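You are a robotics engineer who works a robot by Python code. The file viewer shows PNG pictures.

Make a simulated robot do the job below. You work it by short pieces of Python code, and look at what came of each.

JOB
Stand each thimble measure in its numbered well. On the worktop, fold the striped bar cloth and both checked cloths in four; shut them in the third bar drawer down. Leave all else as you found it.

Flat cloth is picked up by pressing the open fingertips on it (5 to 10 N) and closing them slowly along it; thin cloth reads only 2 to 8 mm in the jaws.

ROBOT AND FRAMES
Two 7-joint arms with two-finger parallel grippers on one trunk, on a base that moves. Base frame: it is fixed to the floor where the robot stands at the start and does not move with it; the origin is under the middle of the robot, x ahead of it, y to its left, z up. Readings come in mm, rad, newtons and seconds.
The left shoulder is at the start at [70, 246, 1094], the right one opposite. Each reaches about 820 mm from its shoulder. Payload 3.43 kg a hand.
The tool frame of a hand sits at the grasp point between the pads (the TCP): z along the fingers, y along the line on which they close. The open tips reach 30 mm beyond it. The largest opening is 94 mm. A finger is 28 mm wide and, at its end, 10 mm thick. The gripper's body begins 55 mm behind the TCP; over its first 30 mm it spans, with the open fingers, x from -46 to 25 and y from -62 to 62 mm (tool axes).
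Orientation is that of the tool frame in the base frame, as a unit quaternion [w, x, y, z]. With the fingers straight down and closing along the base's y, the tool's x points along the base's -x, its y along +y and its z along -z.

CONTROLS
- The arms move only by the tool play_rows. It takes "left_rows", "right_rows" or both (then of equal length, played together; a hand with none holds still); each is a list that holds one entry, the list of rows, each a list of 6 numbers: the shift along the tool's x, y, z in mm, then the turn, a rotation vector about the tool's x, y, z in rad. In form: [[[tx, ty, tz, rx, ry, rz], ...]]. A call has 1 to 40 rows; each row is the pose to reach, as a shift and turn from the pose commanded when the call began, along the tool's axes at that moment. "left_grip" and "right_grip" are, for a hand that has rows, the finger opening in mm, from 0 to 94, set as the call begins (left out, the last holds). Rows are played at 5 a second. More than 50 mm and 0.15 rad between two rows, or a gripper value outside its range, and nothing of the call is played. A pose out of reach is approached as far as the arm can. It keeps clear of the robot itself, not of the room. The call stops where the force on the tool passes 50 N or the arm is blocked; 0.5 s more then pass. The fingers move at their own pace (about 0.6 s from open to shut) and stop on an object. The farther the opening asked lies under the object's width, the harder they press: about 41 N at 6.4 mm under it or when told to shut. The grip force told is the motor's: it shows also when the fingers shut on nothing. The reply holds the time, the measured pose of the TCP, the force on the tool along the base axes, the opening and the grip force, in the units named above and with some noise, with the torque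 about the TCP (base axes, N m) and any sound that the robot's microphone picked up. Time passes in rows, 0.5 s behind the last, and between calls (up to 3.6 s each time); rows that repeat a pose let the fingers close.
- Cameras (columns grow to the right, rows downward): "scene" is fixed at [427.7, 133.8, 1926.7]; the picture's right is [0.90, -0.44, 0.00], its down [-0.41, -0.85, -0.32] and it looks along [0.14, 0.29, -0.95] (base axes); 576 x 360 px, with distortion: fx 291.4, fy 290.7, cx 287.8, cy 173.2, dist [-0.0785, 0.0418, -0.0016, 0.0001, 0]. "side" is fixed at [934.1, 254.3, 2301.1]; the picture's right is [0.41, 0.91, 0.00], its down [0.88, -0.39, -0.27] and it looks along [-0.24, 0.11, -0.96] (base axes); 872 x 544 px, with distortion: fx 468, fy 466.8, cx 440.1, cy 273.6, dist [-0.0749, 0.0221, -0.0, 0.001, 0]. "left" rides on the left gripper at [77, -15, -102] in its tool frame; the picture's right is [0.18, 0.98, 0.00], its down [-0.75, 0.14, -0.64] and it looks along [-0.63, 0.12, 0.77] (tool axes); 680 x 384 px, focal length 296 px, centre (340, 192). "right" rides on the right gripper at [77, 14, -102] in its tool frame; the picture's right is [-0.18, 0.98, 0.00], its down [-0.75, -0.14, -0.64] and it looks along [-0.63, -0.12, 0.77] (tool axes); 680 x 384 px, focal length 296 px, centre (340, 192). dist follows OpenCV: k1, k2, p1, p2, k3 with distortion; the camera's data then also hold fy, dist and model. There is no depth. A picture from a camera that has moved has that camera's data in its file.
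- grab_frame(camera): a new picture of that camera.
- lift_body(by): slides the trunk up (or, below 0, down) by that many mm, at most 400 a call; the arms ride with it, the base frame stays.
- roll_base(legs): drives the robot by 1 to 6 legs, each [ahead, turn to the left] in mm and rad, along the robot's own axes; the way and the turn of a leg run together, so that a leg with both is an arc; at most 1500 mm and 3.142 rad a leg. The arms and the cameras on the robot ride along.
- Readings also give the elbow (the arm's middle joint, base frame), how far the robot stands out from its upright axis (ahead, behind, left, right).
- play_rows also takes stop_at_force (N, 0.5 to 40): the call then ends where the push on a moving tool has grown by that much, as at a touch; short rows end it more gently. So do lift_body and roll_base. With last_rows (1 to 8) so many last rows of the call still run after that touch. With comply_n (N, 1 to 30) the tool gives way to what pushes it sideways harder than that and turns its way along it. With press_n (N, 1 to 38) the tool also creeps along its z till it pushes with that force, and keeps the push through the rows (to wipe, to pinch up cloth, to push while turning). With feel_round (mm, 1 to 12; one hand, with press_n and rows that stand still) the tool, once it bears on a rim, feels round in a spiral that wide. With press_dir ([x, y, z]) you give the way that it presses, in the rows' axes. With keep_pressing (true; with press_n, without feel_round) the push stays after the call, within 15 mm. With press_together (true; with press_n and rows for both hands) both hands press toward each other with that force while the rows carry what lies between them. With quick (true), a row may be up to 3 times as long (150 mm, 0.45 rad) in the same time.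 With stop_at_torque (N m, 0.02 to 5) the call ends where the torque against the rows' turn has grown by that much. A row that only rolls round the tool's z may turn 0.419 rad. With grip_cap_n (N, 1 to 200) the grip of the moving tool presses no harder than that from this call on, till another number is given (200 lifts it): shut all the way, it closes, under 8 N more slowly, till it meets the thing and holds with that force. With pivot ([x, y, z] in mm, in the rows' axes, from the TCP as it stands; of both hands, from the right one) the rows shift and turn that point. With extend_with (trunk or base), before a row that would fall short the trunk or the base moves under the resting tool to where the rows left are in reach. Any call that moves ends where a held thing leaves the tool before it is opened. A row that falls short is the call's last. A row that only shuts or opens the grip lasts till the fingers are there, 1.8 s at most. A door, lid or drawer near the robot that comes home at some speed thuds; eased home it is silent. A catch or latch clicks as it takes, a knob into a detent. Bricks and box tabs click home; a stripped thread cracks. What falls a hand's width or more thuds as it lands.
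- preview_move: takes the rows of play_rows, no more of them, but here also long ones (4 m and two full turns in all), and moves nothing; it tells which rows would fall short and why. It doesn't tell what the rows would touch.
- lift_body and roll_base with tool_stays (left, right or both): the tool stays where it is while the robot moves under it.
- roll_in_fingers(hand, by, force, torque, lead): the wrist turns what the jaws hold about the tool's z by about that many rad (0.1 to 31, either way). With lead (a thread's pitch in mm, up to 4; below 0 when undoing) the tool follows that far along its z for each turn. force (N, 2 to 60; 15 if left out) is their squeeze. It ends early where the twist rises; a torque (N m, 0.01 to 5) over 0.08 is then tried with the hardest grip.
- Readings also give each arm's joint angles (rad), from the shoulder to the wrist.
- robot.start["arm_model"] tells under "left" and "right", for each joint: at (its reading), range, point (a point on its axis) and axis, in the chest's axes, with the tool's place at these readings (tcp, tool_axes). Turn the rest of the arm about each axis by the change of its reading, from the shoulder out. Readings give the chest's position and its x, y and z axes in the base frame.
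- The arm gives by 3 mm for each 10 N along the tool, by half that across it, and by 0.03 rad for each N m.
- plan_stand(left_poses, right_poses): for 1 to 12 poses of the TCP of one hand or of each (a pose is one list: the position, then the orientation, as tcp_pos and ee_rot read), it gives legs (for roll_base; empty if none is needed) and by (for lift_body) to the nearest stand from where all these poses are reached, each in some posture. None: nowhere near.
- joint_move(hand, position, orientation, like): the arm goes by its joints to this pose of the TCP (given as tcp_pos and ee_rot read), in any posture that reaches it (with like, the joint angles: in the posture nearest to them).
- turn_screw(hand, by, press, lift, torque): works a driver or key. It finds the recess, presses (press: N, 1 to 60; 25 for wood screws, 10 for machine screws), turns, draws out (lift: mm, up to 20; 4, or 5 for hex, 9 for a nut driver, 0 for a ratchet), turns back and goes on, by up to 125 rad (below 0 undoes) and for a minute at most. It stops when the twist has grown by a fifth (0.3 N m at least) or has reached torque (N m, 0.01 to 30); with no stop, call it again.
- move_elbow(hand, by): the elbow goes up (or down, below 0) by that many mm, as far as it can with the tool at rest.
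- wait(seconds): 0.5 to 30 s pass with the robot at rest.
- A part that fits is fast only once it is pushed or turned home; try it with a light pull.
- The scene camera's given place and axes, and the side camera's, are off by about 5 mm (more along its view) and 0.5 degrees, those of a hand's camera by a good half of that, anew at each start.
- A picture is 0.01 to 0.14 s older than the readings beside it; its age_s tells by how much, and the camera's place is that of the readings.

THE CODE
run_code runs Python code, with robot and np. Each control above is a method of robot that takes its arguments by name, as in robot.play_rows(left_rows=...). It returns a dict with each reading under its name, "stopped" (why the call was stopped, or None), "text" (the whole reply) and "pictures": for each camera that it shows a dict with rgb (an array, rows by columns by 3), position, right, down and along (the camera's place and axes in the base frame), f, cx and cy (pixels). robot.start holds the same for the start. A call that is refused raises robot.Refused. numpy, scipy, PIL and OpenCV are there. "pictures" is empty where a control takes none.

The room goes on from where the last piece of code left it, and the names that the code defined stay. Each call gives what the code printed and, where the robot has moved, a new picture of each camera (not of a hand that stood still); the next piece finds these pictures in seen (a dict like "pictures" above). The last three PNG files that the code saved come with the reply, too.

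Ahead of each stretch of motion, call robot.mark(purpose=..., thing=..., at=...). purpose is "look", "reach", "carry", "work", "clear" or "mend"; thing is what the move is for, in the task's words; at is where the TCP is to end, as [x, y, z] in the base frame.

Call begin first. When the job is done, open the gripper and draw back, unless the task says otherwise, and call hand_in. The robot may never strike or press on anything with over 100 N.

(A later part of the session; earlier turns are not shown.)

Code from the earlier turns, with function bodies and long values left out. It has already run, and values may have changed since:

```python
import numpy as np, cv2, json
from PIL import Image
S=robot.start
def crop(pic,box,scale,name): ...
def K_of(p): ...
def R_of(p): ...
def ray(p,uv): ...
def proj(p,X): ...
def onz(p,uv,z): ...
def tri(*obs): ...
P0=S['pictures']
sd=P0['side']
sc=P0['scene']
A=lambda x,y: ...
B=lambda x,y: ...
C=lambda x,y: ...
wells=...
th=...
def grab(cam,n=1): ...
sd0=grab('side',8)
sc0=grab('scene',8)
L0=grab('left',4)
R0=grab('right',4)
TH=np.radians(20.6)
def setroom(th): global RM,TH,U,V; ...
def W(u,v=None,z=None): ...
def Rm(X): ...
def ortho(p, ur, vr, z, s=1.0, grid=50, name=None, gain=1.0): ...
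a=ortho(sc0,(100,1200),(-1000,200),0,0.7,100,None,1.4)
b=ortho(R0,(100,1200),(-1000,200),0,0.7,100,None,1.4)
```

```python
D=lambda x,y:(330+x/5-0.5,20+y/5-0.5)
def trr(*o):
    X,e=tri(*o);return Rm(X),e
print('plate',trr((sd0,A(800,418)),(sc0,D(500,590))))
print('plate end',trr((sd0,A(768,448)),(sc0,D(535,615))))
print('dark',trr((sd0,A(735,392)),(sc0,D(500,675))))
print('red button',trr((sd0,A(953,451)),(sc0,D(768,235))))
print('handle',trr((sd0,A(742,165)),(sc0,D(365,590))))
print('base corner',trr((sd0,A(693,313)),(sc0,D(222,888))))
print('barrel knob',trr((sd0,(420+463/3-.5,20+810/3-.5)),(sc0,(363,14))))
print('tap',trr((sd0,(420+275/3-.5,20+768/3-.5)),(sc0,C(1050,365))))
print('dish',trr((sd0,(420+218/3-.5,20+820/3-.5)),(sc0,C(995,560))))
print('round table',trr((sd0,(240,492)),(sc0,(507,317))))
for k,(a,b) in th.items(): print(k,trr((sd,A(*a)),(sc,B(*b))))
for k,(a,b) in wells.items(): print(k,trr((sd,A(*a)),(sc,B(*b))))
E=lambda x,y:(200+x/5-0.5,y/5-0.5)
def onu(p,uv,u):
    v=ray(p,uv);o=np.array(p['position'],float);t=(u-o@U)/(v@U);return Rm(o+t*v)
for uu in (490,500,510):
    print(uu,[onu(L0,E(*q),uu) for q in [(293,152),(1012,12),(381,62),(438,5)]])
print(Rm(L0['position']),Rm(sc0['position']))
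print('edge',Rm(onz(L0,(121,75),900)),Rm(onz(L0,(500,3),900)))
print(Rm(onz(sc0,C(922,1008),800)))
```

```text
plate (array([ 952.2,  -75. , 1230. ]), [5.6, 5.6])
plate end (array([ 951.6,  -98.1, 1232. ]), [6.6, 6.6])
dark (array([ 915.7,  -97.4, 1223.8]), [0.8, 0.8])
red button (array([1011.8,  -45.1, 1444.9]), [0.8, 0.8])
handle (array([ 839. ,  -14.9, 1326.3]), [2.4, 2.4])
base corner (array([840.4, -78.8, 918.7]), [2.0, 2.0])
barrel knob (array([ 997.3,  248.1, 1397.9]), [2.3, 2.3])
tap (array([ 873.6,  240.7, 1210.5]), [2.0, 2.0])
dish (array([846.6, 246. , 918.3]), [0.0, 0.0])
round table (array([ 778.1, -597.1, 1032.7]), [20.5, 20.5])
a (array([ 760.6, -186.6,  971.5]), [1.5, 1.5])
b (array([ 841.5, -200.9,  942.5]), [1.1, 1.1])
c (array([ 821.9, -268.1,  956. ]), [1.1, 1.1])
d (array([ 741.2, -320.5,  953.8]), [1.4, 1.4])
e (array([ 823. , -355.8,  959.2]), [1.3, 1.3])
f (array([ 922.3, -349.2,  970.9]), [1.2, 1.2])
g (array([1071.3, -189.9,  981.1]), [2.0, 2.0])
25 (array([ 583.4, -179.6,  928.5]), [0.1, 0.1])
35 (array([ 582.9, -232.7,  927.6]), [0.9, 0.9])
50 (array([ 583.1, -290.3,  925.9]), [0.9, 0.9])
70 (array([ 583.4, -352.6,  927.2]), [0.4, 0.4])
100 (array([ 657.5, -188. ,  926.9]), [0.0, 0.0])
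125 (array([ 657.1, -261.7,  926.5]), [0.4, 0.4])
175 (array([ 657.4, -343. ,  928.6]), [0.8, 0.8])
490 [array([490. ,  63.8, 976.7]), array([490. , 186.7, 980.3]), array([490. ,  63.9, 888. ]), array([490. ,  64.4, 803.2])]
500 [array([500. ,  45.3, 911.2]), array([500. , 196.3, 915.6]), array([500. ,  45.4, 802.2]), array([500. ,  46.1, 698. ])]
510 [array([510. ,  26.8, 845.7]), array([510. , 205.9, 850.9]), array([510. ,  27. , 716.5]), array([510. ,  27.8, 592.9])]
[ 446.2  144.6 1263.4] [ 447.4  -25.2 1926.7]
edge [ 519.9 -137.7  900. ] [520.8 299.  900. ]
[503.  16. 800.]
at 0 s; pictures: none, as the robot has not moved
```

```python
from scipy.spatial.transform import Rotation as Rot, Slerp
from scipy.optimize import least_squares
AM=S['arm_model']
def rotm(a,t):
    a=np.array(a,float);a/=np.linalg.norm(a);K=np.array([[0,-a[2],a[1]],[a[2],0,-a[0]],[-a[1],a[0],0]])
    return np.eye(3)+np.sin(t)*K+(1-np.cos(t))*K@K
def fk(h,q,pts=False):
    m=AM[h];R=np.eye(3);t=np.zeros(3);P=[];Ax=[]
    for i in range(7):
        p=np.array(m['point'][i]);P.append(R@p+t);Ax.append(R@np.array(m['axis'][i]))
        Ri=rotm(m['axis'][i],q[i]-m['at'][i]);ti=p-Ri@p
        t=R@ti+t;R=R@Ri
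    X=R@np.array(m['tcp'])+t;Rt=R@np.array(m['tool_axes']).T
    return (X,Rt,np.array(P),np.array(Ax)) if pts else (X,Rt)
def q2R(q): return Rot.from_quat([q[1],q[2],q[3],q[0]]).as_matrix()
def R2q(R): x=Rot.from_matrix(R).as_quat();return [float(x[3]),float(x[0]),float(x[1]),float(x[2])]
def Rz(a): return rotm([0,0,1],a)
RD=np.diag([-1.,1,-1])
def ori(yaw=0,pitch=0,roll=0):
    # degrees, room frame. pitch>0: fingers lean away from the camera side; roll>0: fingers lean to tool +y
    return Rz(TH+np.radians(yaw))@RD@rotm([0,1,0],-np.radians(pitch))@rotm([1,0,0],-np.radians(roll))
def ik(h,X,R,chest,q0,iters=80,mg=0.06):
    cp,cR=chest;Xl=cR.T@(np.array(X)-cp);Rl=cR.T@R
    lo,hi=np.array(AM[h]['range']).T;lo=lo+mg;hi=hi-mg;q=np.clip(np.array(q0,float),lo,hi)
    for i in range(iters):
        x,r,P,Ax=fk(h,q,True)
        e=np.r_[(Xl-x)/300,Rot.from_matrix(Rl@r.T).as_rotvec()]
        if np.linalg.norm(e)<5e-4:break
        J=np.r_[np.cross(Ax,x-P).T/300,Ax.T]
        w=np.ones(7)
        for _ in range(3):
            Jw=J*w;dq=w*(Jw.T@np.linalg.solve(Jw@Jw.T+2e-3*np.eye(6),e))
            bad=((q<=lo+1e-6)&(dq<0))|((q>=hi-1e-6)&(dq>0))
            if not bad.any():break
            w[bad]=0
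        n=np.abs(dq).max()
        if n>0.3:dq*=0.3/n
        q=np.clip(q+dq,lo,hi)
    return q,float(np.linalg.norm(e)*300),P@cR.T+cp
def chest_at(u,v,hd,z): return (W(u,v,z),Rz(TH+np.radians(hd)))
print(Rm(ori(0,30)[:,2]*100),Rm(ori(0,0,30)[:,2]*100),Rm(ori(0,0,0)[:,1]*100))
np.set_printoptions(suppress=True,precision=2,linewidth=160)
for h in ('left','right'):
    x,r,P,Ax=fk(h,AM[h]['at'],True);print(h,np.linalg.norm(P[3]-P[1]),np.linalg.norm(P[5]-P[3]))
    x,r,P,Ax=fk(h,np.zeros(7),True);print(x,r,P,Ax,sep='\n')
qR=S['right_joint angles']
T={'w25':(583,-180,965,0),'w70':(583,-353,980,0),'w175':(657,-343,1000,25),'d':(741,-320,960,0),'b':(841,-201,950,0),'f':(922,-349,975,0),'g':(1071,-190,985,25),'green':(1005,-400,930,15),'drop':(650,100,1000,0)}
for (u,v,hd,z) in [(240,0,0,1094),(240,-30,15,1094),(240,-30,15,1200),(240,-80,25,1200),(240,0,25,1200)]:
    print('stand',u,v,hd,z);ch=chest_at(u,v,hd,z)
    for k,t in T.items():
        q,e,P=ik('right',W(t[:3]),ori(0,t[3]),ch,qR);print('  ',k,round(e,1),q,Rm(P[3]))
```

```text
[ 50.   -0.  -86.6] [  0.   50.  -86.6] [  0. 100.   0.]
left 291.05889438393734 335.7588867029434
[  70.05  246.19 -813.85]
[[-1.  0.  0.]
 [ 0.  1.  0.]
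 [-0.  0. -1.]]
[[  69.8   176.9     0.1 ]
 [  69.79  246.1     0.13]
 [  69.75  246.12  -86.74]
 [  40.12  246.05 -289.42]
 [  69.82  246.1  -396.43]
 [  69.9   246.13 -623.85]
 [  69.96  246.11 -678.85]]
[[ 0.   -1.   -0.  ]
 [ 1.   -0.    0.  ]
 [-0.   -0.    1.  ]
 [ 0.    1.    0.  ]
 [-0.   -0.    1.  ]
 [-0.   -0.87  0.5 ]
 [-0.   -0.    1.  ]]
right 291.04515113638297 335.76671961348404
[  69.76 -246.31 -813.82]
[[-1. -0.  0.]
 [-0.  1.  0.]
 [-0.  0. -1.]]
[[  69.8  -177.2     0.1 ]
 [  69.75 -246.5     0.16]
 [  69.8  -246.42  -86.72]
 [  40.19 -246.42 -289.38]
 [  69.88 -246.44 -396.46]
 [  69.85 -246.39 -623.82]
 [  69.8  -246.33 -678.82]]
[[ 0.   -1.   -0.  ]
 [-1.   -0.   -0.  ]
 [ 0.    0.   -1.  ]
 [-0.    1.    0.  ]
 [ 0.    0.   -1.  ]
 [ 0.   -0.87 -0.5 ]
 [ 0.    0.   -1.  ]]
stand 240 0 0 1094
   w25 0.1 [ 2.46  0.98  0.9   2.39  1.5   1.59 -2.42] [ 436.8 -474.7 1222.4]
   w70 46.0 [ 2.91  1.42  0.43  2.33  1.11  2.01 -2.94] [ 348.8 -531.  1141.2]
   w175 0.1 [ 1.37  1.67  2.04  2.36  0.98  1.7  -2.94] [ 310.6 -537.2 1107.6]
   d 37.9 [ 2.61  0.87  0.42  1.82  1.66  1.43 -2.94] [ 434.2 -487.  1200.7]
   b 22.1 [ 2.13  0.5   0.83  1.34  1.7   1.5  -2.94] [ 549.7 -384.7 1183.6]
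   f 154.2 [ 2.31  0.62  0.5   1.2   1.78  1.3  -2.94] [ 506.6 -427.6 1208.8]
   g 71.2 [ 1.84  0.16  0.92  0.58  1.66  1.1  -2.94] [ 595.4 -277.8 1140.2]
   green 102.6 [ 1.98  0.61  0.76  0.98  1.61  1.03 -2.94] [ 544.  -411.7 1144.4]
   drop 0.1 [ 2.2  -0.02  1.23  1.52  1.78  1.57 -2.27] [ 549.7 -213.9 1255.4]
stand 240 -30 15 1094
   w25 32.9 [ 2.39  1.28  1.    2.45  1.3   1.92 -2.4 ] [ 522.6 -489.7 1160.2]
   w70 44.8 [ 0.62  2.32  2.51  2.45  1.64  1.53 -2.94] [ 352.9 -524.9 1188.1]
   w175 26.2 [ 1.24  2.15  2.16  2.45  1.25  1.55 -2.94] [ 318.  -529.8 1154.2]
   d 20.9 [ 2.91  1.36  0.29  2.02  1.17  1.86 -2.94] [ 486.2 -510.5 1154.4]
   b 0.0 [ 2.26  0.89  0.77  1.62  1.51  1.6  -2.84] [ 587.1 -411.1 1204.2]
   f 85.8 [ 2.51  0.97  0.4   1.42  1.54  1.46 -2.94] [ 554.4 -409.4 1254.5]
   g 31.7 [ 1.89  0.53  1.02  0.77  1.43  1.25 -2.94] [ 646.  -291.7 1180.1]
   green 111.9 [ 2.25  1.05  0.62  1.18  1.39  1.18 -2.94] [ 572.5 -428.  1206. ]
   drop 0.0 [ 2.23  0.22  1.16  1.7   1.75  1.55 -2.08] [ 607.4 -225.2 1262.2]
stand 240 -30 15 1200
   w25 35.7 [ 2.11  1.24  0.83  2.45  1.09  1.58 -2.21] [ 544.6 -480.1 1241.4]
   w70 27.4 [ 0.91  2.14  1.95  2.45  1.28  1.43 -2.94] [ 342.9 -525.2 1290.8]
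   w175 37.0 [ 1.82  2.1   1.28  2.45  0.77  1.54 -2.94] [ 328.  -535.4 1162.1]
   d 0.0 [ 2.61  1.55  0.38  2.04  0.99  1.71 -2.92] [ 476.8 -521.2 1199.7]
   b 0.0 [ 2.04  0.88  0.76  1.61  1.5   1.35 -2.71] [ 607.8 -403.6 1271.6]
   f 98.4 [ 2.35  0.92  0.29  1.34  1.7   1.21 -2.94] [ 566.9 -452.3 1274.1]
   g 14.7 [ 1.7   0.46  0.97  0.67  1.57  1.07 -2.94] [ 659.8 -283.2 1217.4]
   green 67.6 [ 1.81  1.01  0.89  1.1   1.38  1.03 -2.94] [ 604.3 -417.6 1247.7]
   drop 0.1 [ 2.06  0.18  1.06  1.75  1.65  1.33 -1.92] [ 631.8 -208.  1322.7]
stand 240 -80 25 1200
   w25 55.6 [ 1.97  1.28  0.95  2.45  1.05  1.65 -2.07] [ 616.9 -474.3 1226.2]
   w70 63.3 [ 1.06  2.25  1.77  2.45  1.29  1.48 -2.94] [ 387.4 -552.3 1282.7]
   w175 73.8 [ 1.77  2.24  1.34  2.45  0.81  1.58 -2.94] [ 373.5 -560.6 1162.8]
   d 0.1 [ 2.2   1.86  0.86  2.19  0.75  1.94 -2.94] [ 493.8 -547.1 1148.8]
   b 0.1 [ 2.17  1.07  0.65  1.76  1.4   1.37 -2.57] [ 638.9 -436.8 1267.8]
   f 44.7 [ 2.53  0.96  0.04  1.49  1.81  1.17 -2.94] [ 607.7 -468.5 1282. ]
   g 0.1 [ 1.8   0.68  0.89  0.87  1.52  1.08 -2.82] [ 692.2 -322.6 1235.3]
   green 51.5 [ 2.23  1.04  0.24  1.21  1.77  0.87 -2.94] [ 625.1 -462.5 1241.9]
   drop 0.1 [ 2.06  0.26  1.03  1.76  1.64  1.33 -1.81] [ 663.5 -208.7 1321.9]
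stand 240 0 25 1200
   w25 74.6 [ 2.63  2.06  0.39  2.45  0.4   2.37 -2.94] [ 484.4 -446.5 1077.6]
   w70 40.8 [ 0.57  2.51  1.87  2.45  1.58  0.93 -2.94] [ 389.9 -417.1 1386.1]
   w175 37.5 [ 1.15  2.51  1.64  2.45  1.24  0.97 -2.94] [ 312.4 -454.3 1289.1]
   d 0.1 [ 0.8   2.01  2.    2.12  1.3   1.38 -2.94] [ 467.8 -468.  1277.2]
   b 0.0 [ 2.36  1.29  0.49  1.79  1.28  1.46 -2.76] [ 599.2 -407.6 1247.5]
   f 74.0 [ 2.74  1.19 -0.04  1.46  1.5   1.26 -2.94] [ 594.4 -379.  1324.4]
   g 0.0 [ 1.84  0.84  0.85  0.93  1.55  1.04 -2.93] [ 680.  -288.7 1237.6]
   green 75.4 [ 2.36  1.25  0.23  1.19  1.51  0.92 -2.94] [ 618.8 -378.6 1276.9]
   drop 0.1 [ 2.15  0.51  0.96  2.03  1.56  1.3  -1.79] [ 667.4 -204.7 1330.3]
at 0 s; pictures: none, as the robot has not moved
```

```python
qN=np.array([2.2,0.8,0.9,1.7,-0.2,-1.8,1.4])
def ikbest(h,X,R,ch,seeds=None):
    best=None
    for s in (seeds or [qN,qN+np.array([-.6,.5,.4,.4,0,0,0])]):
        q,e,P=ik(h,X,R,ch,s,50,0.1)
        if best is None or e<best[1]-0.3:best=(q,e,P)
        if e<0.5:break
    return best
T={'w25':(583,-180,965,0,0),'w50':(583,-290,975,0,0),'w70':(583,-353,980,0,0),'w70h':(583,-353,1040,0,0),'w125':(657,-262,990,0,0),'w175':(657,-343,1000,0,25),'f':(922,-349,975,0,0),'g':(1071,-190,985,5,25),'gh':(1071,-190,1060,5,25),'green':(1005,-400,930,0,20)}
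res=[]
import itertools,time
t0=time.time()
for v,hd,z in itertools.product([-100,-30,40,110,180],[0,10,20,30],[1094,1170]):
    ch=chest_at(245,v,hd,z)
    es=[ikbest('right',W(t[:3]),ori(t[3],t[4]),ch)[1] for t in T.values()]
    res.append((round(sum(es)),v,hd,z,np.round(es)))
res.sort(key=lambda r:r[0])
print(list(T));[print(r) for r in res[:14]];print(time.time()-t0)
```

```text
['w25', 'w50', 'w70', 'w70h', 'w125', 'w175', 'f', 'g', 'gh', 'green']
(60, 110, 20, 1094, array([57.,  2.,  0.,  0.,  0.,  0.,  0.,  0.,  0.,  0.]))
(72, 180, 20, 1094, array([27.,  2.,  0.,  0.,  0.,  0.,  0.,  0.,  7., 36.]))
(92, 110, 10, 1170, array([39.,  0.,  0.,  0.,  0.,  0.,  0., 12., 16., 25.]))
(93, 40, 10, 1094, array([39., 20.,  0.,  0.,  0.,  2.,  0., 11., 22.,  0.]))
(95, 110, 10, 1094, array([33.,  0.,  0.,  0.,  0.,  0.,  0., 16., 26., 20.]))
(105, 40, 10, 1170, array([45., 28.,  2.,  0.,  0., 11.,  0.,  8., 11.,  0.]))
(129, 40, 20, 1094, array([71., 39.,  5.,  0.,  0., 14.,  0.,  0.,  0.,  0.]))
(130, 180, 20, 1170, array([32., 22., 14.,  0.,  0., 22.,  0.,  0.,  0., 39.]))
(131, 110, 20, 1170, array([63., 13., 23.,  5.,  0., 27.,  0.,  0.,  0.,  0.]))
(136, -30, 0, 1094, array([ 0.,  2.,  0.,  0.,  0.,  0.,  0., 57., 66., 10.]))
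(140, 180, 10, 1170, array([16.,  0.,  0.,  0.,  0.,  0., 13., 26., 27., 58.]))
(145, 180, 10, 1094, array([11.,  0.,  0.,  0.,  0.,  0., 18., 27., 36., 52.]))
(146, 40, 0, 1094, array([ 4.,  0.,  0.,  0.,  0.,  0.,  1., 52., 61., 28.]))
(146, 40, 0, 1170, array([ 9.,  0.,  0.,  0.,  0.,  0.,  0., 52., 52., 32.]))
5.021731853485107
at 0 s; pictures: none, as the robot has not moved
```

```python
ST=dict(S)
def upd(r,show=True):
    ST.update({k:v for k,v in r.items() if k!='pictures'})
    if show: st(r)
    return r
def st(r=None):
    r=r or ST
    s='t=%.1f stop=%s'%(r['clock'],r.get('stopped'))
    for h in ('left','right'):
        if h+'_tcp_pos' in r:
            s+='\n %s room %s w=%.1f gf=%.0f F=%s q=%s'%(h,Rm(r[h+'_tcp_pos']),r[h+'_width'],r[h+'_gripper_force'],Rm(r[h+'_force']),np.round(r[h+'_joint angles'],2))
    print(s)
def chest():
    return np.array(ST['chest position'],float),np.array(ST['chest axes'],float).T
def pose(h): return np.array(ST[h+'_tcp_pos'],float),q2R(ST[h+'_ee_rot'])
X=np.array([375,-235,1150.]);R=RD
q,e,P=ik('right',X,R,chest(),qN);print(q,e,P[3])
robot.mark(purpose='reach',thing='thimble measures',at=X.tolist())
try:
    r=robot.joint_move(hand='right',position=X.tolist(),orientation=R2q(R),like=q.tolist());upd(r);print(r['text'])
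except robot.Refused as ex: print('refused',ex)
```

```text
[ 2.8   0.96  0.94  1.99 -0.07 -2.17  1.63] 0.0037751341060636512 [ 148.32 -470.23 1262.96]
t=5.9 stop=None
 left room [ 523.9  130.3 1161.5] w=94.1 gf=0 F=[-0.6  0.2  0.1] q=[ 2.64  0.98  0.98  1.7  -0.13 -2.33  1.49]
 right room [ 268.3 -352.  1150. ] w=94.1 gf=0 F=[-0.2  0.2  0.1] q=[ 2.67  1.01  1.09  1.99 -0.06 -2.26  1.74]
clock: 5.9
left_tcp_pos: [444.6, 306.3, 1161.5]
left_ee_rot: [0.0, -0.001, 1.0, -0.002]
left_force: [-0.6, 0.0, 0.1]
left_torque: [0.01, -0.09, -0.01]
left_width: 94.1
left_gripper_force: 0.0
left_joint angles: [2.641, 0.977, 0.976, 1.696, -0.126, -2.332, 1.489]
left_elbow: [172.0, 473.0, 1246.0]
right_tcp_pos: [375.0, -235.1, 1150.0]
right_ee_rot: [0.0, -0.001, 1.0, 0.001]
right_force: [-0.2, 0.1, 0.1]
right_torque: [-0.04, -0.03, -0.02]
right_width: 94.1
right_gripper_force: 0.1
right_joint angles: [2.669, 1.011, 1.093, 1.988, -0.065, -2.262, 1.737]
right_elbow: [162.0, -477.0, 1245.0]
trunk travel left (down, up): [-674.0, 166.0]
robot x, y, heading: [0.3, 1.0, -0.003]
stands out: [500.0, 270.0, 550.0, 550.0]
chest position: [0.1, 0.0, 1094.3]
chest axes: [[1.0, 0.0, -0.0001], [0.0, 1.0, 0.0], [0.0001, 0.0, 1.0]]
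at 6 s; pictures: scene, right, side
```

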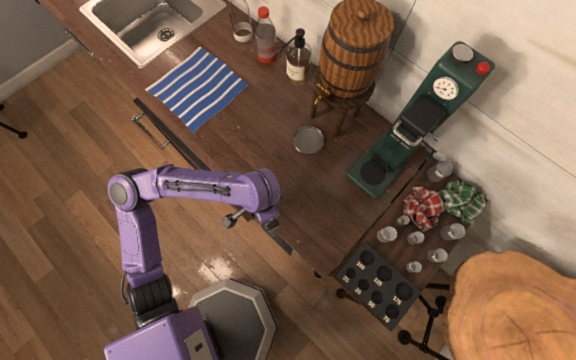

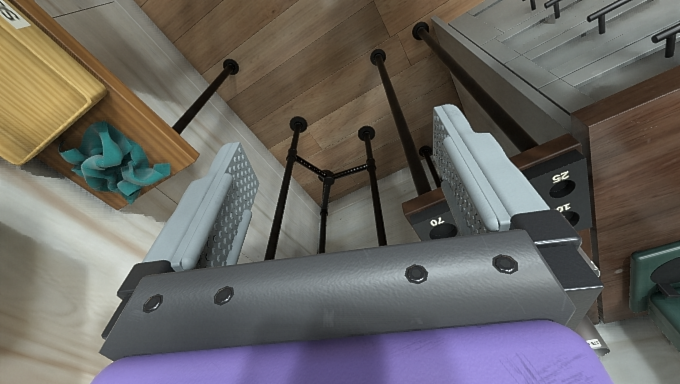

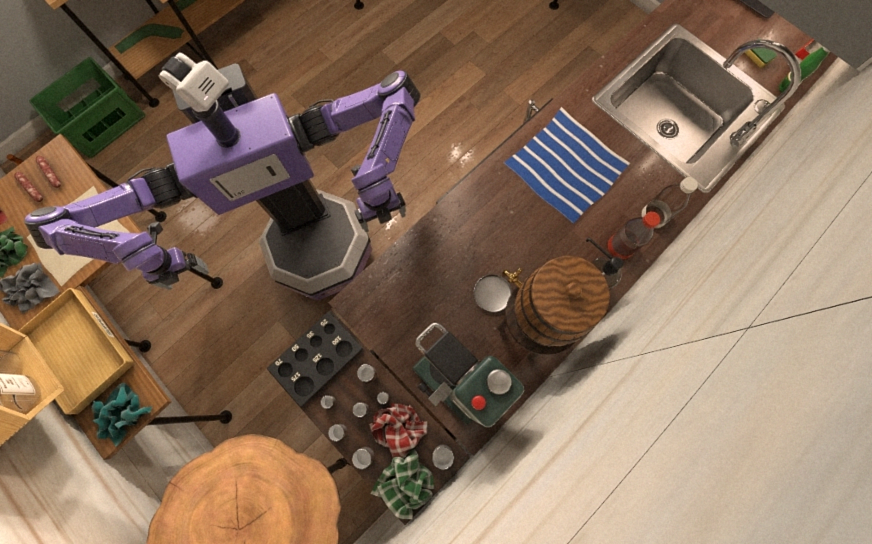

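```python
R1=grab('right',6)
crop(R1,(400,0,680,160),5,'a.png')
def frontview(p,u,vr,zr,s=1.0,name=None,grid=50):
    zs=np.arange(zr[1],zr[0],-1/s);vs=np.arange(vr[1],vr[0],-1/s)
    vv,zz=np.meshgrid(vs,zs)
    X=np.stack([np.full_like(vv,u),vv,zz],-1).reshape(-1,3)@RM.T
    uv=proj(p,X);c=(X-np.array(p['position']))@np.array(p['along']);uv[c<=0]=-10
    im=cv2.remap(p['rgb'],uv[:,0].reshape(vv.shape).astype(np.float32),uv[:,1].reshape(vv.shape).astype(np.float32),cv2.INTER_CUBIC)
    for z in np.arange(np.ceil(zr[0]/grid)*grid,zr[1],grid):
        y=int((zr[1]-z)*s);cv2.line(im,(0,y),(25,y),(0,255,255),1);cv2.putText(im,str(int(z)),(2,y-2),0,0.4,(255,255,0),1)
    for v in np.arange(np.ceil(vr[0]/grid)*grid,vr[1],grid):
        x=int((vr[1]-v)*s);cv2.line(im,(x,0),(x,25),(0,255,255),1);cv2.putText(im,str(int(v)),(x+2,12),0,0.4,(255,255,0),1)
    if name:Image.fromarray(im).save(name)
    return im
frontview(R1,545,(-250,400),(0,950),1.1,'b.png');
```

```text
at 6 s; pictures: a.png, b.png
```

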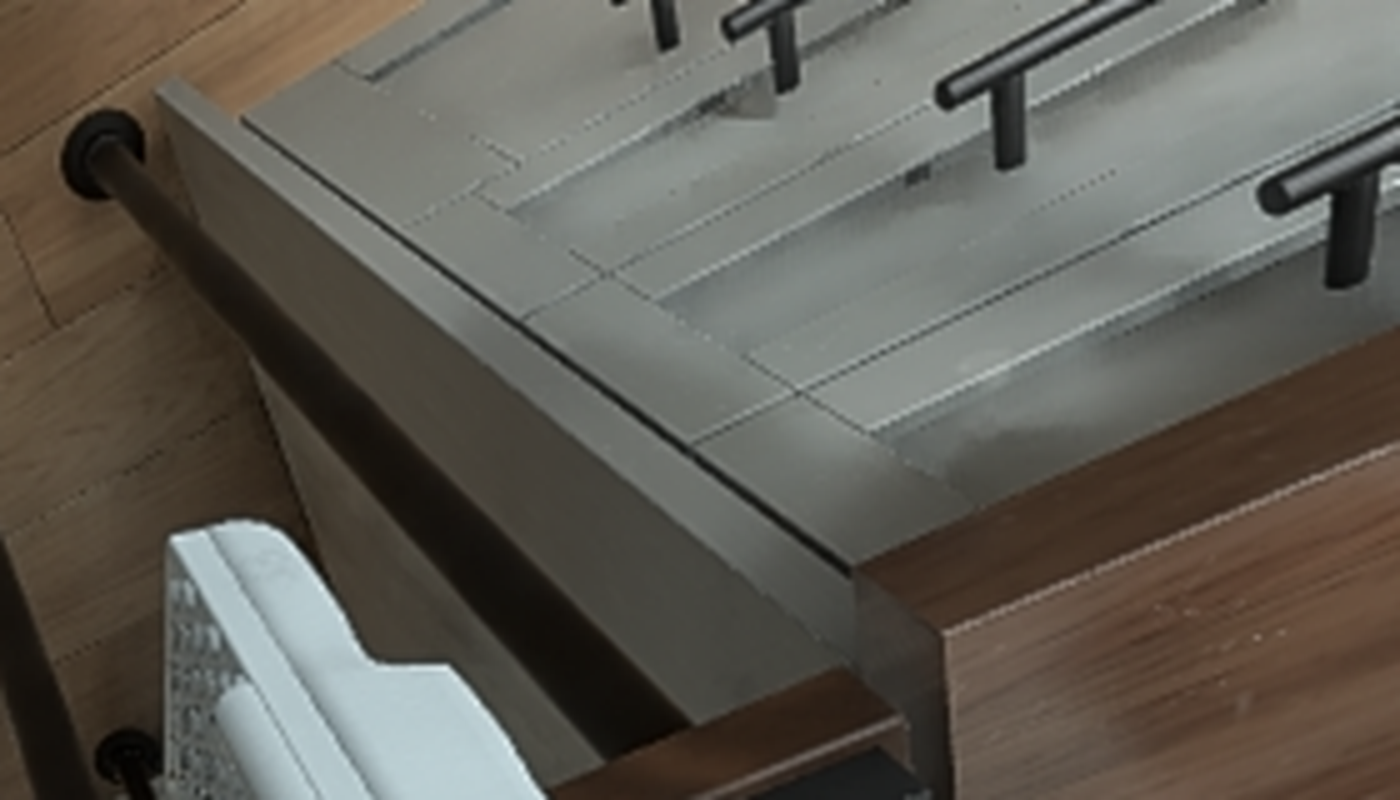

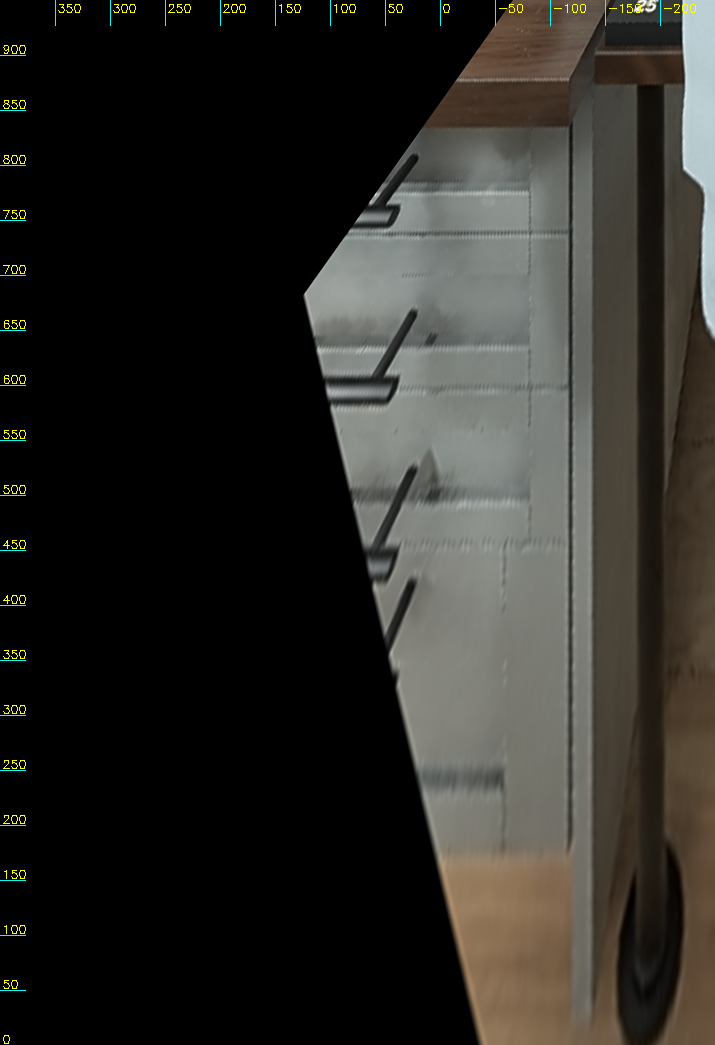

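```python
F=lambda x,y:(400+x/5-0.5,y/5-0.5)
for a,b in [((293,152),(1275,196)),((381,62),(945,95)),((438,5),(730,30))]:
    print(trr((L0,E(*a)),(R1,F(*b))))
print('top corner',trr((L0,(120.5,74.5)),(R1,F(947,635)),(R0,(467,56))))
print('well25',trr((L0,(109,142)),(R1,(563,188))))
robot.mark(purpose='reach',thing='thimble measures',at=W(590,-270,1150).tolist())
r=robot.roll_base(legs=[[218,0.395]]);upd(r);print(r['robot x, y, heading'],Rm(r['chest position']),r['chest axes'])
```

```text
(array([516.9,  13.1, 795.3]), [0.9, 0.9])
(array([516.7,  13.3, 650.9]), [1.0, 1.0])
(array([517.1,  13.4, 507. ]), [1.3, 1.3])
top corner (array([ 518.3, -132.1,  907.9]), [0.6, 0.5, 1.0])
well25 (array([ 585.7, -180.6,  932.1]), [1.2, 1.2])
t=8.3 stop=None
 left room [ 645.1  288.  1161.9] w=94.1 gf=0 F=[-0.6 -0.4 -0.5] q=[ 2.64  0.98  0.97  1.7  -0.13 -2.33  1.49]
 right room [ 596.7 -255.7 1150.3] w=94.1 gf=0 F=[-0.   0.2 -0.5] q=[ 2.67  1.01  1.09  1.99 -0.06 -2.26  1.73]
[209.5, 41.5, 0.393] [ 212.8  -35.5 1094.4] [[0.9217, 0.388, 0.0006], [-0.388, 0.9217, 0.0003], [-0.0004, -0.0006, 1.0]]
at 8 s; pictures: scene, right, left, side
```

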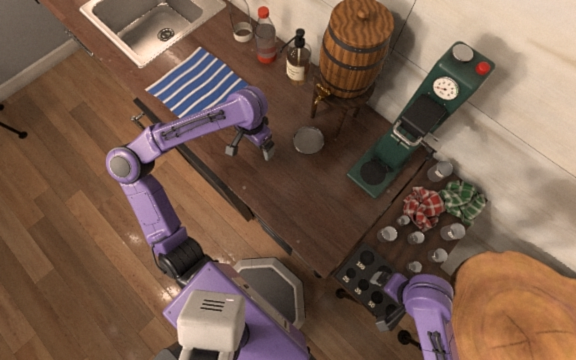

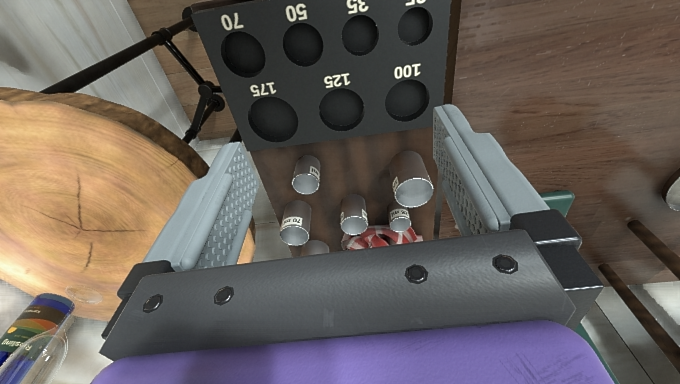

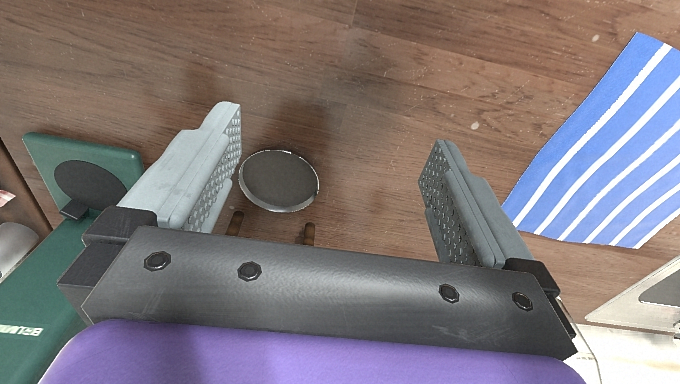

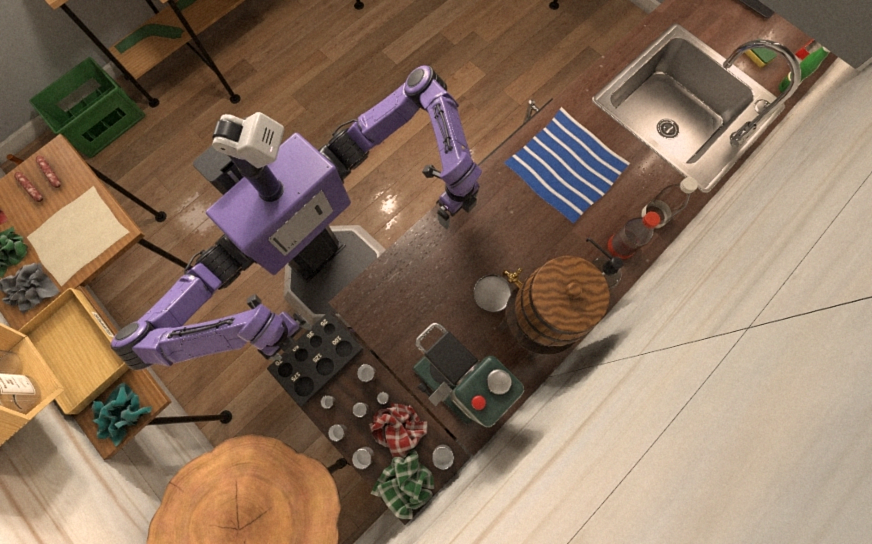

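```python
R2=grab('right',6);L2=grab('left',4)
def cropr(pic,box,scale,name):
    im=Image.fromarray(pic['rgb']).crop(box).resize((int((box[2]-box[0])*scale),int((box[3]-box[1])*scale)),Image.BICUBIC).rotate(180)
    im.save(name)
crop(R2,(260,135,450,265),7,'a.png')
a=ortho(R2,(520,720),(-420,-120),930,2.5,20,None,1.8)
b=ortho(R0,(520,720),(-420,-120),930,2.5,20,None,1.8)
c=ortho(L0,(520,720),(-420,-120),930,2.5,20,None,1.8)
d=ortho(sd0,(520,720),(-420,-120),930,2.5,20,None,1.8)
Image.fromarray(np.vstack([np.hstack([a,b]),np.hstack([c,d])])).save('b.png')
```

```text
at 8 s; pictures: a.png, b.png
```

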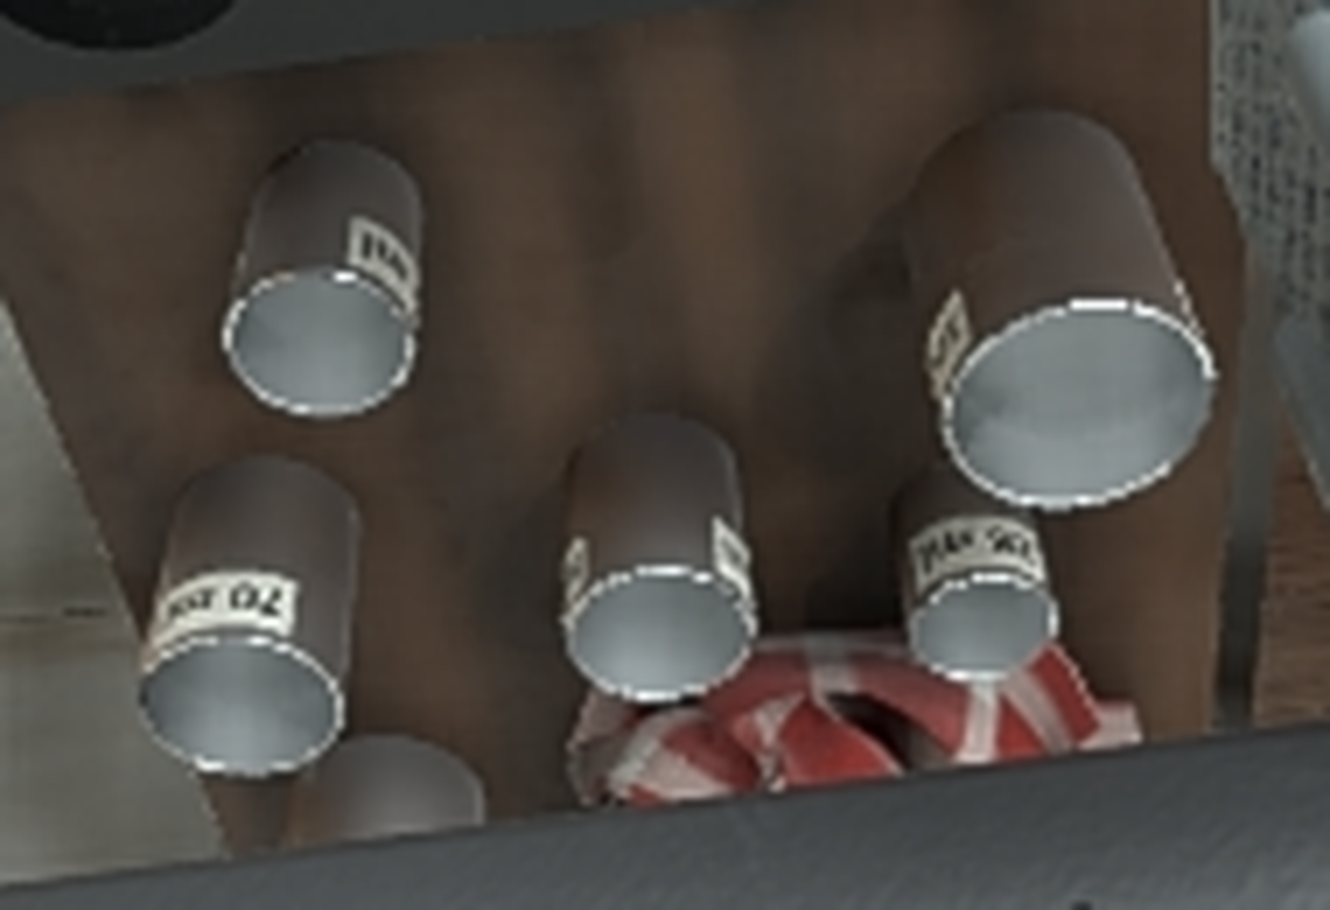

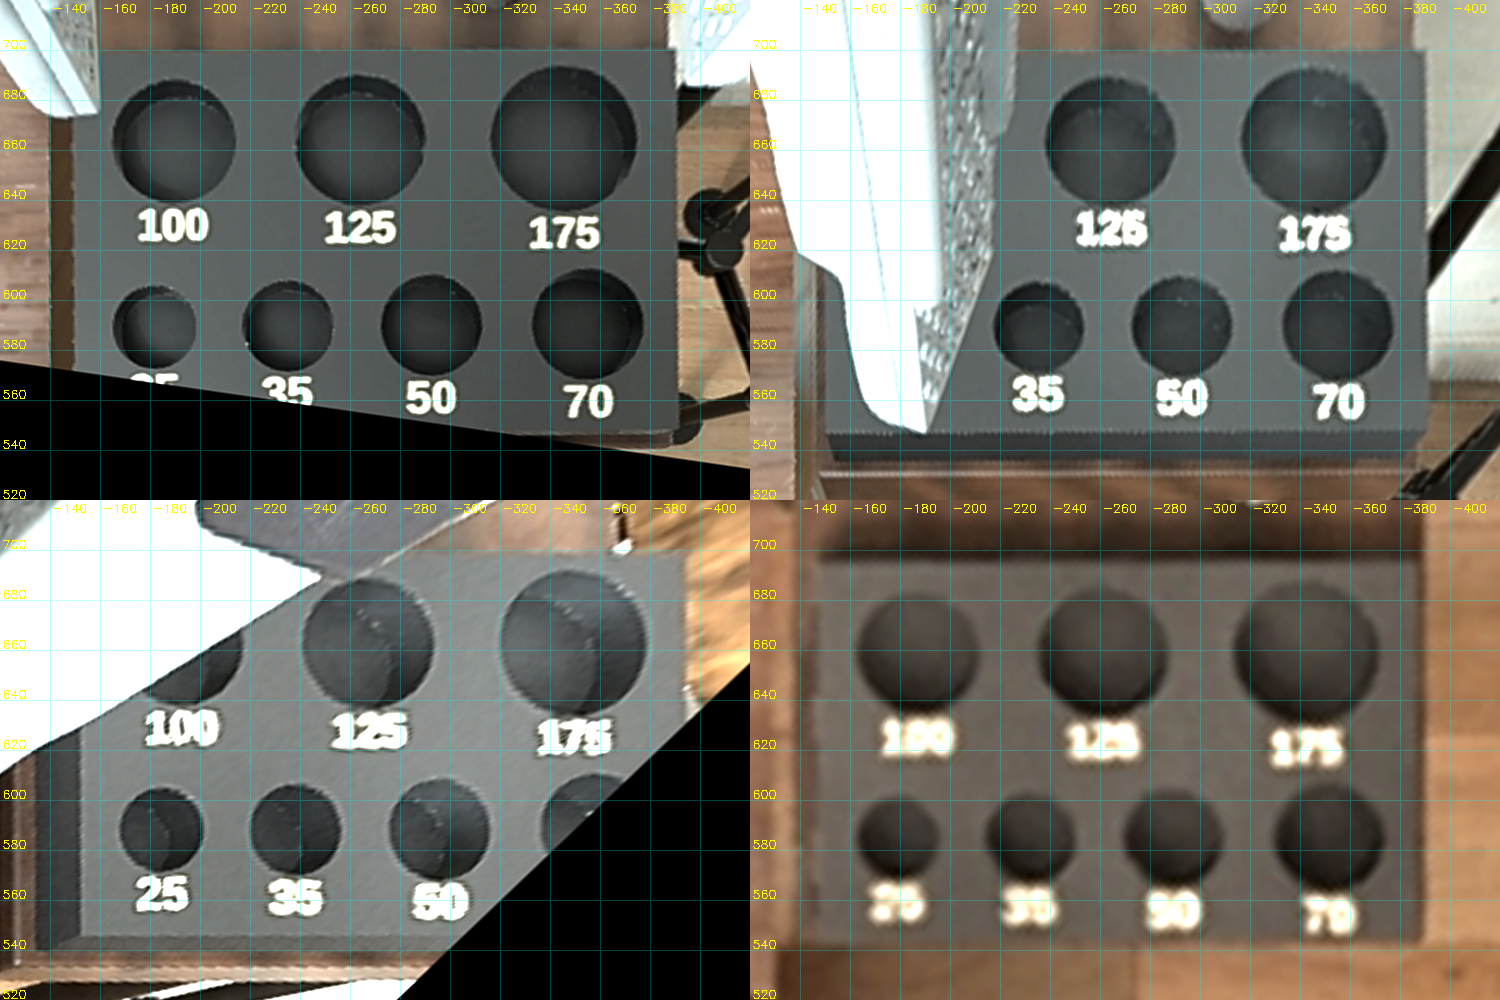

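```python
from scipy.ndimage import map_coordinates, gaussian_filter, gaussian_filter1d
def gray(p): return p['rgb'].astype(np.float32).mean(2)
def circ(c,r,ang): return W(np.c_[c[0]+r*np.cos(ang),c[1]+r*np.sin(ang),np.full(len(ang),c[2])])
def edgepts(p,c,r,mode,win=4,ang=None,sig=0.6):
    g=gaussian_filter(gray(p),sig);ang=np.linspace(0,2*np.pi,72,endpoint=False) if ang is None else ang
    rs=np.arange(-win,win+.01,0.2);prof=[];UV=[]
    for d in rs:
        uv=proj(p,circ(c,r+d,ang));UV.append(uv);prof.append(map_coordinates(g,[uv[:,1],uv[:,0]],order=3,mode='nearest'))
    prof=np.array(prof);UV=np.array(UV)
    if mode=='ridge': s=-gaussian_filter1d(prof,3,axis=0,order=2,mode='nearest')
    elif mode=='up': s=gaussian_filter1d(prof,2,axis=0,order=1,mode='nearest')
    elif mode=='down': s=-gaussian_filter1d(prof,2,axis=0,order=1,mode='nearest')
    else: s=np.abs(gaussian_filter1d(prof,2,axis=0,order=1,mode='nearest'))
    k=s[2:-2].argmax(0)+2
    return UV[k,np.arange(len(ang))]
def fitc(p,c,r,mode,win=4,ang=None,fixr=False,it=3):
    c=np.array(c,float)
    for i in range(it):
        uv=edgepts(p,c,r,mode,win if i==0 else min(win,2.5),ang);X=onz(p,uv,c[2])@RM
        f=lambda x:np.hypot(X[:,0]-x[0],X[:,1]-x[1])-(r if fixr else x[2])
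        s=least_squares(f,[c[0],c[1],r],loss='cauchy',f_scale=0.4);c[:2]=s.x[:2]
        if not fixr:r=s.x[2]
    return c,r,float(np.median(np.abs(s.fun))),uv
WL={25:(589.5,-181.8,16.5),35:(590,-235,18),50:(590.3,-292.5,20),70:(590.5,-355,22.2),100:(663.5,-189.5,24.5),125:(664,-264,26),175:(664.5,-345.5,29)}
WO={}
for k,w in WL.items():
    o=[]
    for nm,p in (('R2',R2),('R0',R0),('L0',L0),('sd',sd0),('sc',sc0)):
        if (nm=='R0' and k in(25,100)) or (nm=='L0' and k in(70,100)):continue
        off={'sd':(-5,2),'sc':(-7,3),'L0':(-1,-3)}.get(nm,(0,0))
        c,r,e,uv=fitc(p,(w[0]+off[0],w[1]+off[1],931),w[2],'up');o.append('%s %.1f %.1f r%.1f e%.2f'%(nm,c[0],c[1],r,e));WO[k,nm]=proj(p,W(c))
    print(k,' | '.join(o))
G=lambda x,y:(260+x/7-.5,135+y/7-.5)
for k,g in {'a':(1078,403),'b':(983,627),'c':(660,633),'d':(320,343),'e':(242,705)}.items():
    X,e=trr((R2,G(*g)),(sd0,A(*th[k][0])));c,r,ee,uv=fitc(R2,X,{'a':23,'b':15,'c':18.5,'d':16.5,'e':20.5}[k],'ridge');print(k,X,e,c,r,ee)
```

```text
25 R2 589.0 -181.9 r16.6 e0.10 | L0 587.7 -183.5 r16.7 e0.10 | sd 584.9 -179.0 r16.4 e0.29 | sc 582.1 -179.9 r16.4 e0.29
35 R2 589.5 -235.0 r18.1 e0.10 | R0 588.5 -235.2 r18.0 e0.10 | L0 587.7 -236.8 r18.1 e0.11 | sd 584.6 -232.0 r18.1 e0.31 | sc 582.2 -233.4 r18.1 e0.25
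50 R2 589.8 -292.3 r20.1 e0.10 | R0 588.9 -292.3 r20.0 e0.11 | L0 587.7 -294.3 r20.2 e0.13 | sd 584.8 -289.0 r19.8 e0.30 | sc 582.2 -290.3 r20.0 e0.29
70 R2 590.2 -354.6 r22.1 e0.11 | R0 589.2 -354.5 r22.0 e0.11 | sd 585.0 -351.3 r21.8 e0.30 | sc 582.3 -352.4 r22.0 e0.29
100 R2 663.0 -189.6 r24.5 e0.10 | sd 659.0 -187.0 r24.5 e0.27 | sc 656.6 -187.8 r24.1 e0.28
125 R2 663.6 -263.8 r26.0 e0.10 | R0 662.5 -263.8 r26.0 e0.11 | L0 661.9 -265.8 r26.2 e0.29 | sd 659.0 -261.1 r26.1 e0.28 | sc 656.6 -262.0 r25.8 e0.39
175 R2 664.2 -345.0 r29.1 e0.10 | R0 662.9 -344.9 r29.0 e0.12 | L0 662.1 -347.5 r29.2 e0.11 | sd 658.9 -342.2 r29.1 e0.30 | sc 656.2 -343.3 r29.0 e0.38
a [ 761.7 -186.7  973.3] [1.8, 1.8] [ 763.3  -188.54  973.3 ] 22.67744769232197 0.29462314005486334
b [ 842.6 -200.9  948.6] [1.6, 1.6] [ 843.34 -202.25  948.6 ] 14.755258602154502 0.29269737036031174
c [ 822.7 -267.6  960.3] [1.0, 1.0] [ 823.36 -268.56  960.3 ] 18.27735651140775 0.11638234891159627
d [ 742.1 -319.8  957.5] [1.3, 1.3] [ 742.4  -321.28  957.5 ] 16.042462533685878 0.27312102315489817
e [ 824.1 -353.8  967.4] [0.9, 0.9] [ 824.56 -355.26  967.4 ] 20.264063023885857 0.29003521735834603
at 8 s; pictures: none, as the robot has not moved
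```

```python
CMD={}
def cur(h):
    X,R=pose(h)
    if h in CMD:
        Xc,Rc=CMD[h]
        if np.linalg.norm(Xc-X)<12 and np.linalg.norm(Rot.from_matrix(Rc@R.T).as_rotvec())<0.06: return Xc,Rc
    return X,R
def dense(X0,R0,wps,rad=30):
    # wps: list of (room xyz, R or None); corners are rounded
    P=[np.array(X0,float)];Rs=[R0]
    for w in wps:
        P.append(W(w[0]));Rs.append(w[1] if len(w)>1 and w[1] is not None else Rs[-1])
    P=np.array(P);n=len(P);pts=[P[0]];par=[0.]
    L=np.linalg.norm(np.diff(P,axis=0),axis=1)+1e-9
    for i in range(1,n):
        if i<n-1:
            d=min(rad,L[i-1]*.5,L[i]*.5);fa=d/L[i-1];fb=d/L[i]
            a=P[i]+(P[i-1]-P[i])*fa;b=P[i]+(P[i+1]-P[i])*fb
            p0,t0=pts[-1],par[-1]
            for t in np.linspace(0,1,30)[1:]:pts.append(p0+(a-p0)*t);par.append(t0+(i-fa-t0)*t)
            for t in np.linspace(0,1,15)[1:]:pts.append((1-t)**2*a+2*t*(1-t)*P[i]+t*t*b);par.append(i-fa+(fa+fb)*t)
        else:
            p0,t0=pts[-1],par[-1]
            for t in np.linspace(0,1,30)[1:]:pts.append(p0+(P[i]-p0)*t);par.append(t0+(i-t0)*t)
    return np.array(pts),np.clip(np.array(par),0,n-1),Slerp(np.arange(n),Rot.from_matrix(np.array(Rs)))
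def plan(moves,step=40,astep=0.13,rad=30,ease=True,n=None):
    D={};N=1
    for h,wps in moves.items():
        X0,R0=cur(h);pts,par,sl=dense(X0,R0,wps,rad);rr=sl(par)
        ds=np.maximum(np.linalg.norm(np.diff(pts,axis=0),axis=1)/step,(rr[:-1].inv()*rr[1:]).magnitude()/astep)+1e-9
        s=np.r_[0,np.cumsum(ds)];D[h]=(X0,R0,pts,par,sl,s);N=max(N,int(np.ceil(s[-1]-1e-3)))
    if n:N=max(N,n)
    w=np.r_[0.5,np.ones(N-1),0.5] if (ease and N>1) else np.ones(N)
    fr=np.cumsum(w)/w.sum();out={};absp={}
    for h,(X0,R0,pts,par,sl,s) in D.items():
        rows=[];ab=[]
        for f in fr:
            X=np.array([np.interp(f*s[-1],s,pts[:,i]) for i in range(3)]);R=sl(np.interp(f*s[-1],s,par)).as_matrix()
            rows.append([float(x) for x in np.r_[R0.T@(X-X0),Rot.from_matrix(R0.T@R).as_rotvec()]]);ab.append((X,R))
        out[h]=rows;absp[h]=ab
    return out,absp
LAST={}
def go(left=None,right=None,lg=None,rg=None,step=40,astep=0.13,rad=30,ease=True,n=None,hold=0,show=True,dry=False,**kw):
    mv={h:w for h,w in (('left',left),('right',right)) if w is not None}
    rows,ab=plan(mv,step,astep,rad,ease,n)
    args={h+'_rows':[r+[r[-1]]*hold] for h,r in rows.items()}
    if dry:
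        r=robot.preview_move(**args);print(r['text'] if isinstance(r,dict) and 'text' in r else r);return r
    if lg is not None:args['left_grip']=lg
    if rg is not None:args['right_grip']=rg
    r=robot.play_rows(**args,**kw);upd(r,False);LAST.update(r.get('pictures',{}))
    for h in mv:
        if r['stopped'] or 'press_n' in kw or 'comply_n' in kw: CMD.pop(h,None)
        else: CMD[h]=ab[h][-1]
    if show:
        s='t=%.1f stop=%s'%(r['clock'],r['stopped'])
        for h in mv:
            s+=' | %s %s err %.1f w=%.1f gf=%.0f F=%s'%(h,Rm(r[h+'_tcp_pos']),np.linalg.norm(ab[h][-1][0]-r[h+'_tcp_pos']),r[h+'_width'],r[h+'_gripper_force'],Rm(r[h+'_force']))
        extra=[l for l in r['text'].split('\n') if not any(l.startswith(k) for k in ('clock','left_','right_','trunk travel','robot x','stands out','chest'))]
        print(s,extra)
    return r
def here(h): return cur(h)[0]@RM
def mark(purpose,thing,at): robot.mark(purpose=purpose,thing=thing,at=[round(float(x),1) for x in W(at)])
O0=ori(0)
go(right=[((800,-205,1060),O0),((843,-202,1010),O0)],dry=True)
mark('reach','25 ml thimble measure',(843,-202,1010))
go(right=[((800,-205,1060),O0),((843,-202,1010),O0)],rg=50);
```

```text
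every row is in reach
t=10.7 stop=None | right [ 843.3 -201.7 1009.4] err 0.7 w=49.9 gf=0 F=[-0.1 -0.4 -0.2] ["right joints allow a turn about the tool's z of: [2.443, -4.712]"]
at 11 s; pictures: scene, right, side
```

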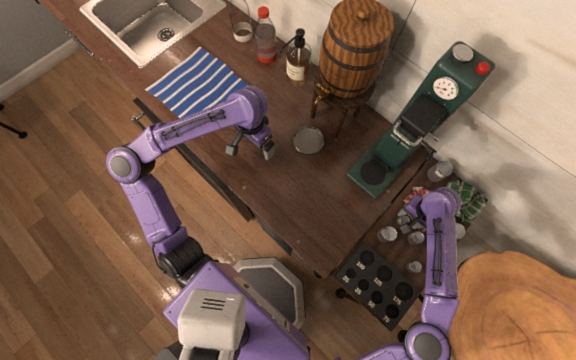

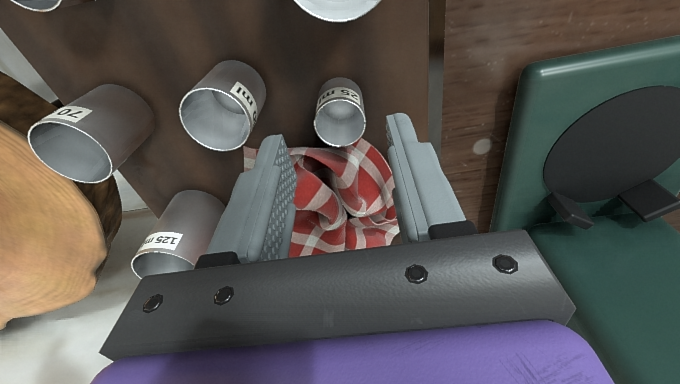

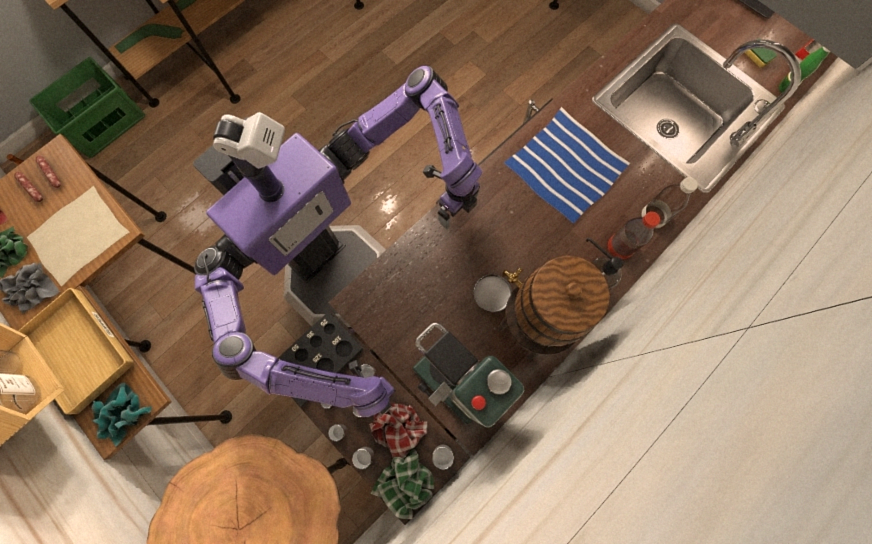

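```python
R3=grab('right',4)
def draw(p,items,name,box=None,scale=2):
    box=box or (0,0,p['rgb'].shape[1],p['rgb'].shape[0])
    im=np.array(Image.fromarray(p['rgb']).crop(box).resize((int((box[2]-box[0])*scale),int((box[3]-box[1])*scale)),Image.BICUBIC))
    for uv,col in items:
        for x,y in np.atleast_2d(uv):
            cv2.circle(im,(int(round((x+.5-box[0])*scale-.5)),int(round((y+.5-box[1])*scale-.5))),1,col,-1)
    Image.fromarray(im).save(name)
TO={};items=[]
rad0={'a':22.7,'b':14.6,'c':18.2,'d':16.1,'e':20.2,'f':24,'g':27}
g2={'a':(1078,403),'b':(983,627),'c':(660,633),'d':(320,343),'e':(242,705)}
g3={'b':(340,121),'c':(215,119),'e':(70,152)}
for k in g3:
    X,e=trr((R2,G(*g2[k])),(R3,g3[k]))
    for it in range(2):
        c2,r2,e2,_=fitc(R2,Rm(onz(R2,G(*g2[k]),X[2])),rad0[k],'ridge');c3,r3,e3,uv=fitc(R3,Rm(onz(R3,g3[k],X[2])),rad0[k],'ridge')
        TO[k,'R2']=proj(R2,W(c2));TO[k,'R3']=proj(R3,W(c3))
        X,e=trr((R2,TO[k,'R2']),(R3,TO[k,'R3']))
    print(k,X,e,r2,r3,e2,e3);items.append((uv,(255,0,0)))
draw(R3,items,'a.png',(0,40,480,300),3)
```

```text
b [ 848.7 -202.3  944.1] [0.8, 0.8] 14.975818579835655 15.367177353288334 0.29524271815038006 0.10063694825684166
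c [ 827.4 -269.5  957.6] [1.1, 1.1] 18.44501034157841 18.786007816911127 0.10755164939340567 0.0892870332914466
e [ 828.6 -357.   965. ] [1.2, 1.2] 20.443932415085847 20.84401342550822 0.27813107820200145 0.10111084671276593
at 11 s; pictures: a.png
```

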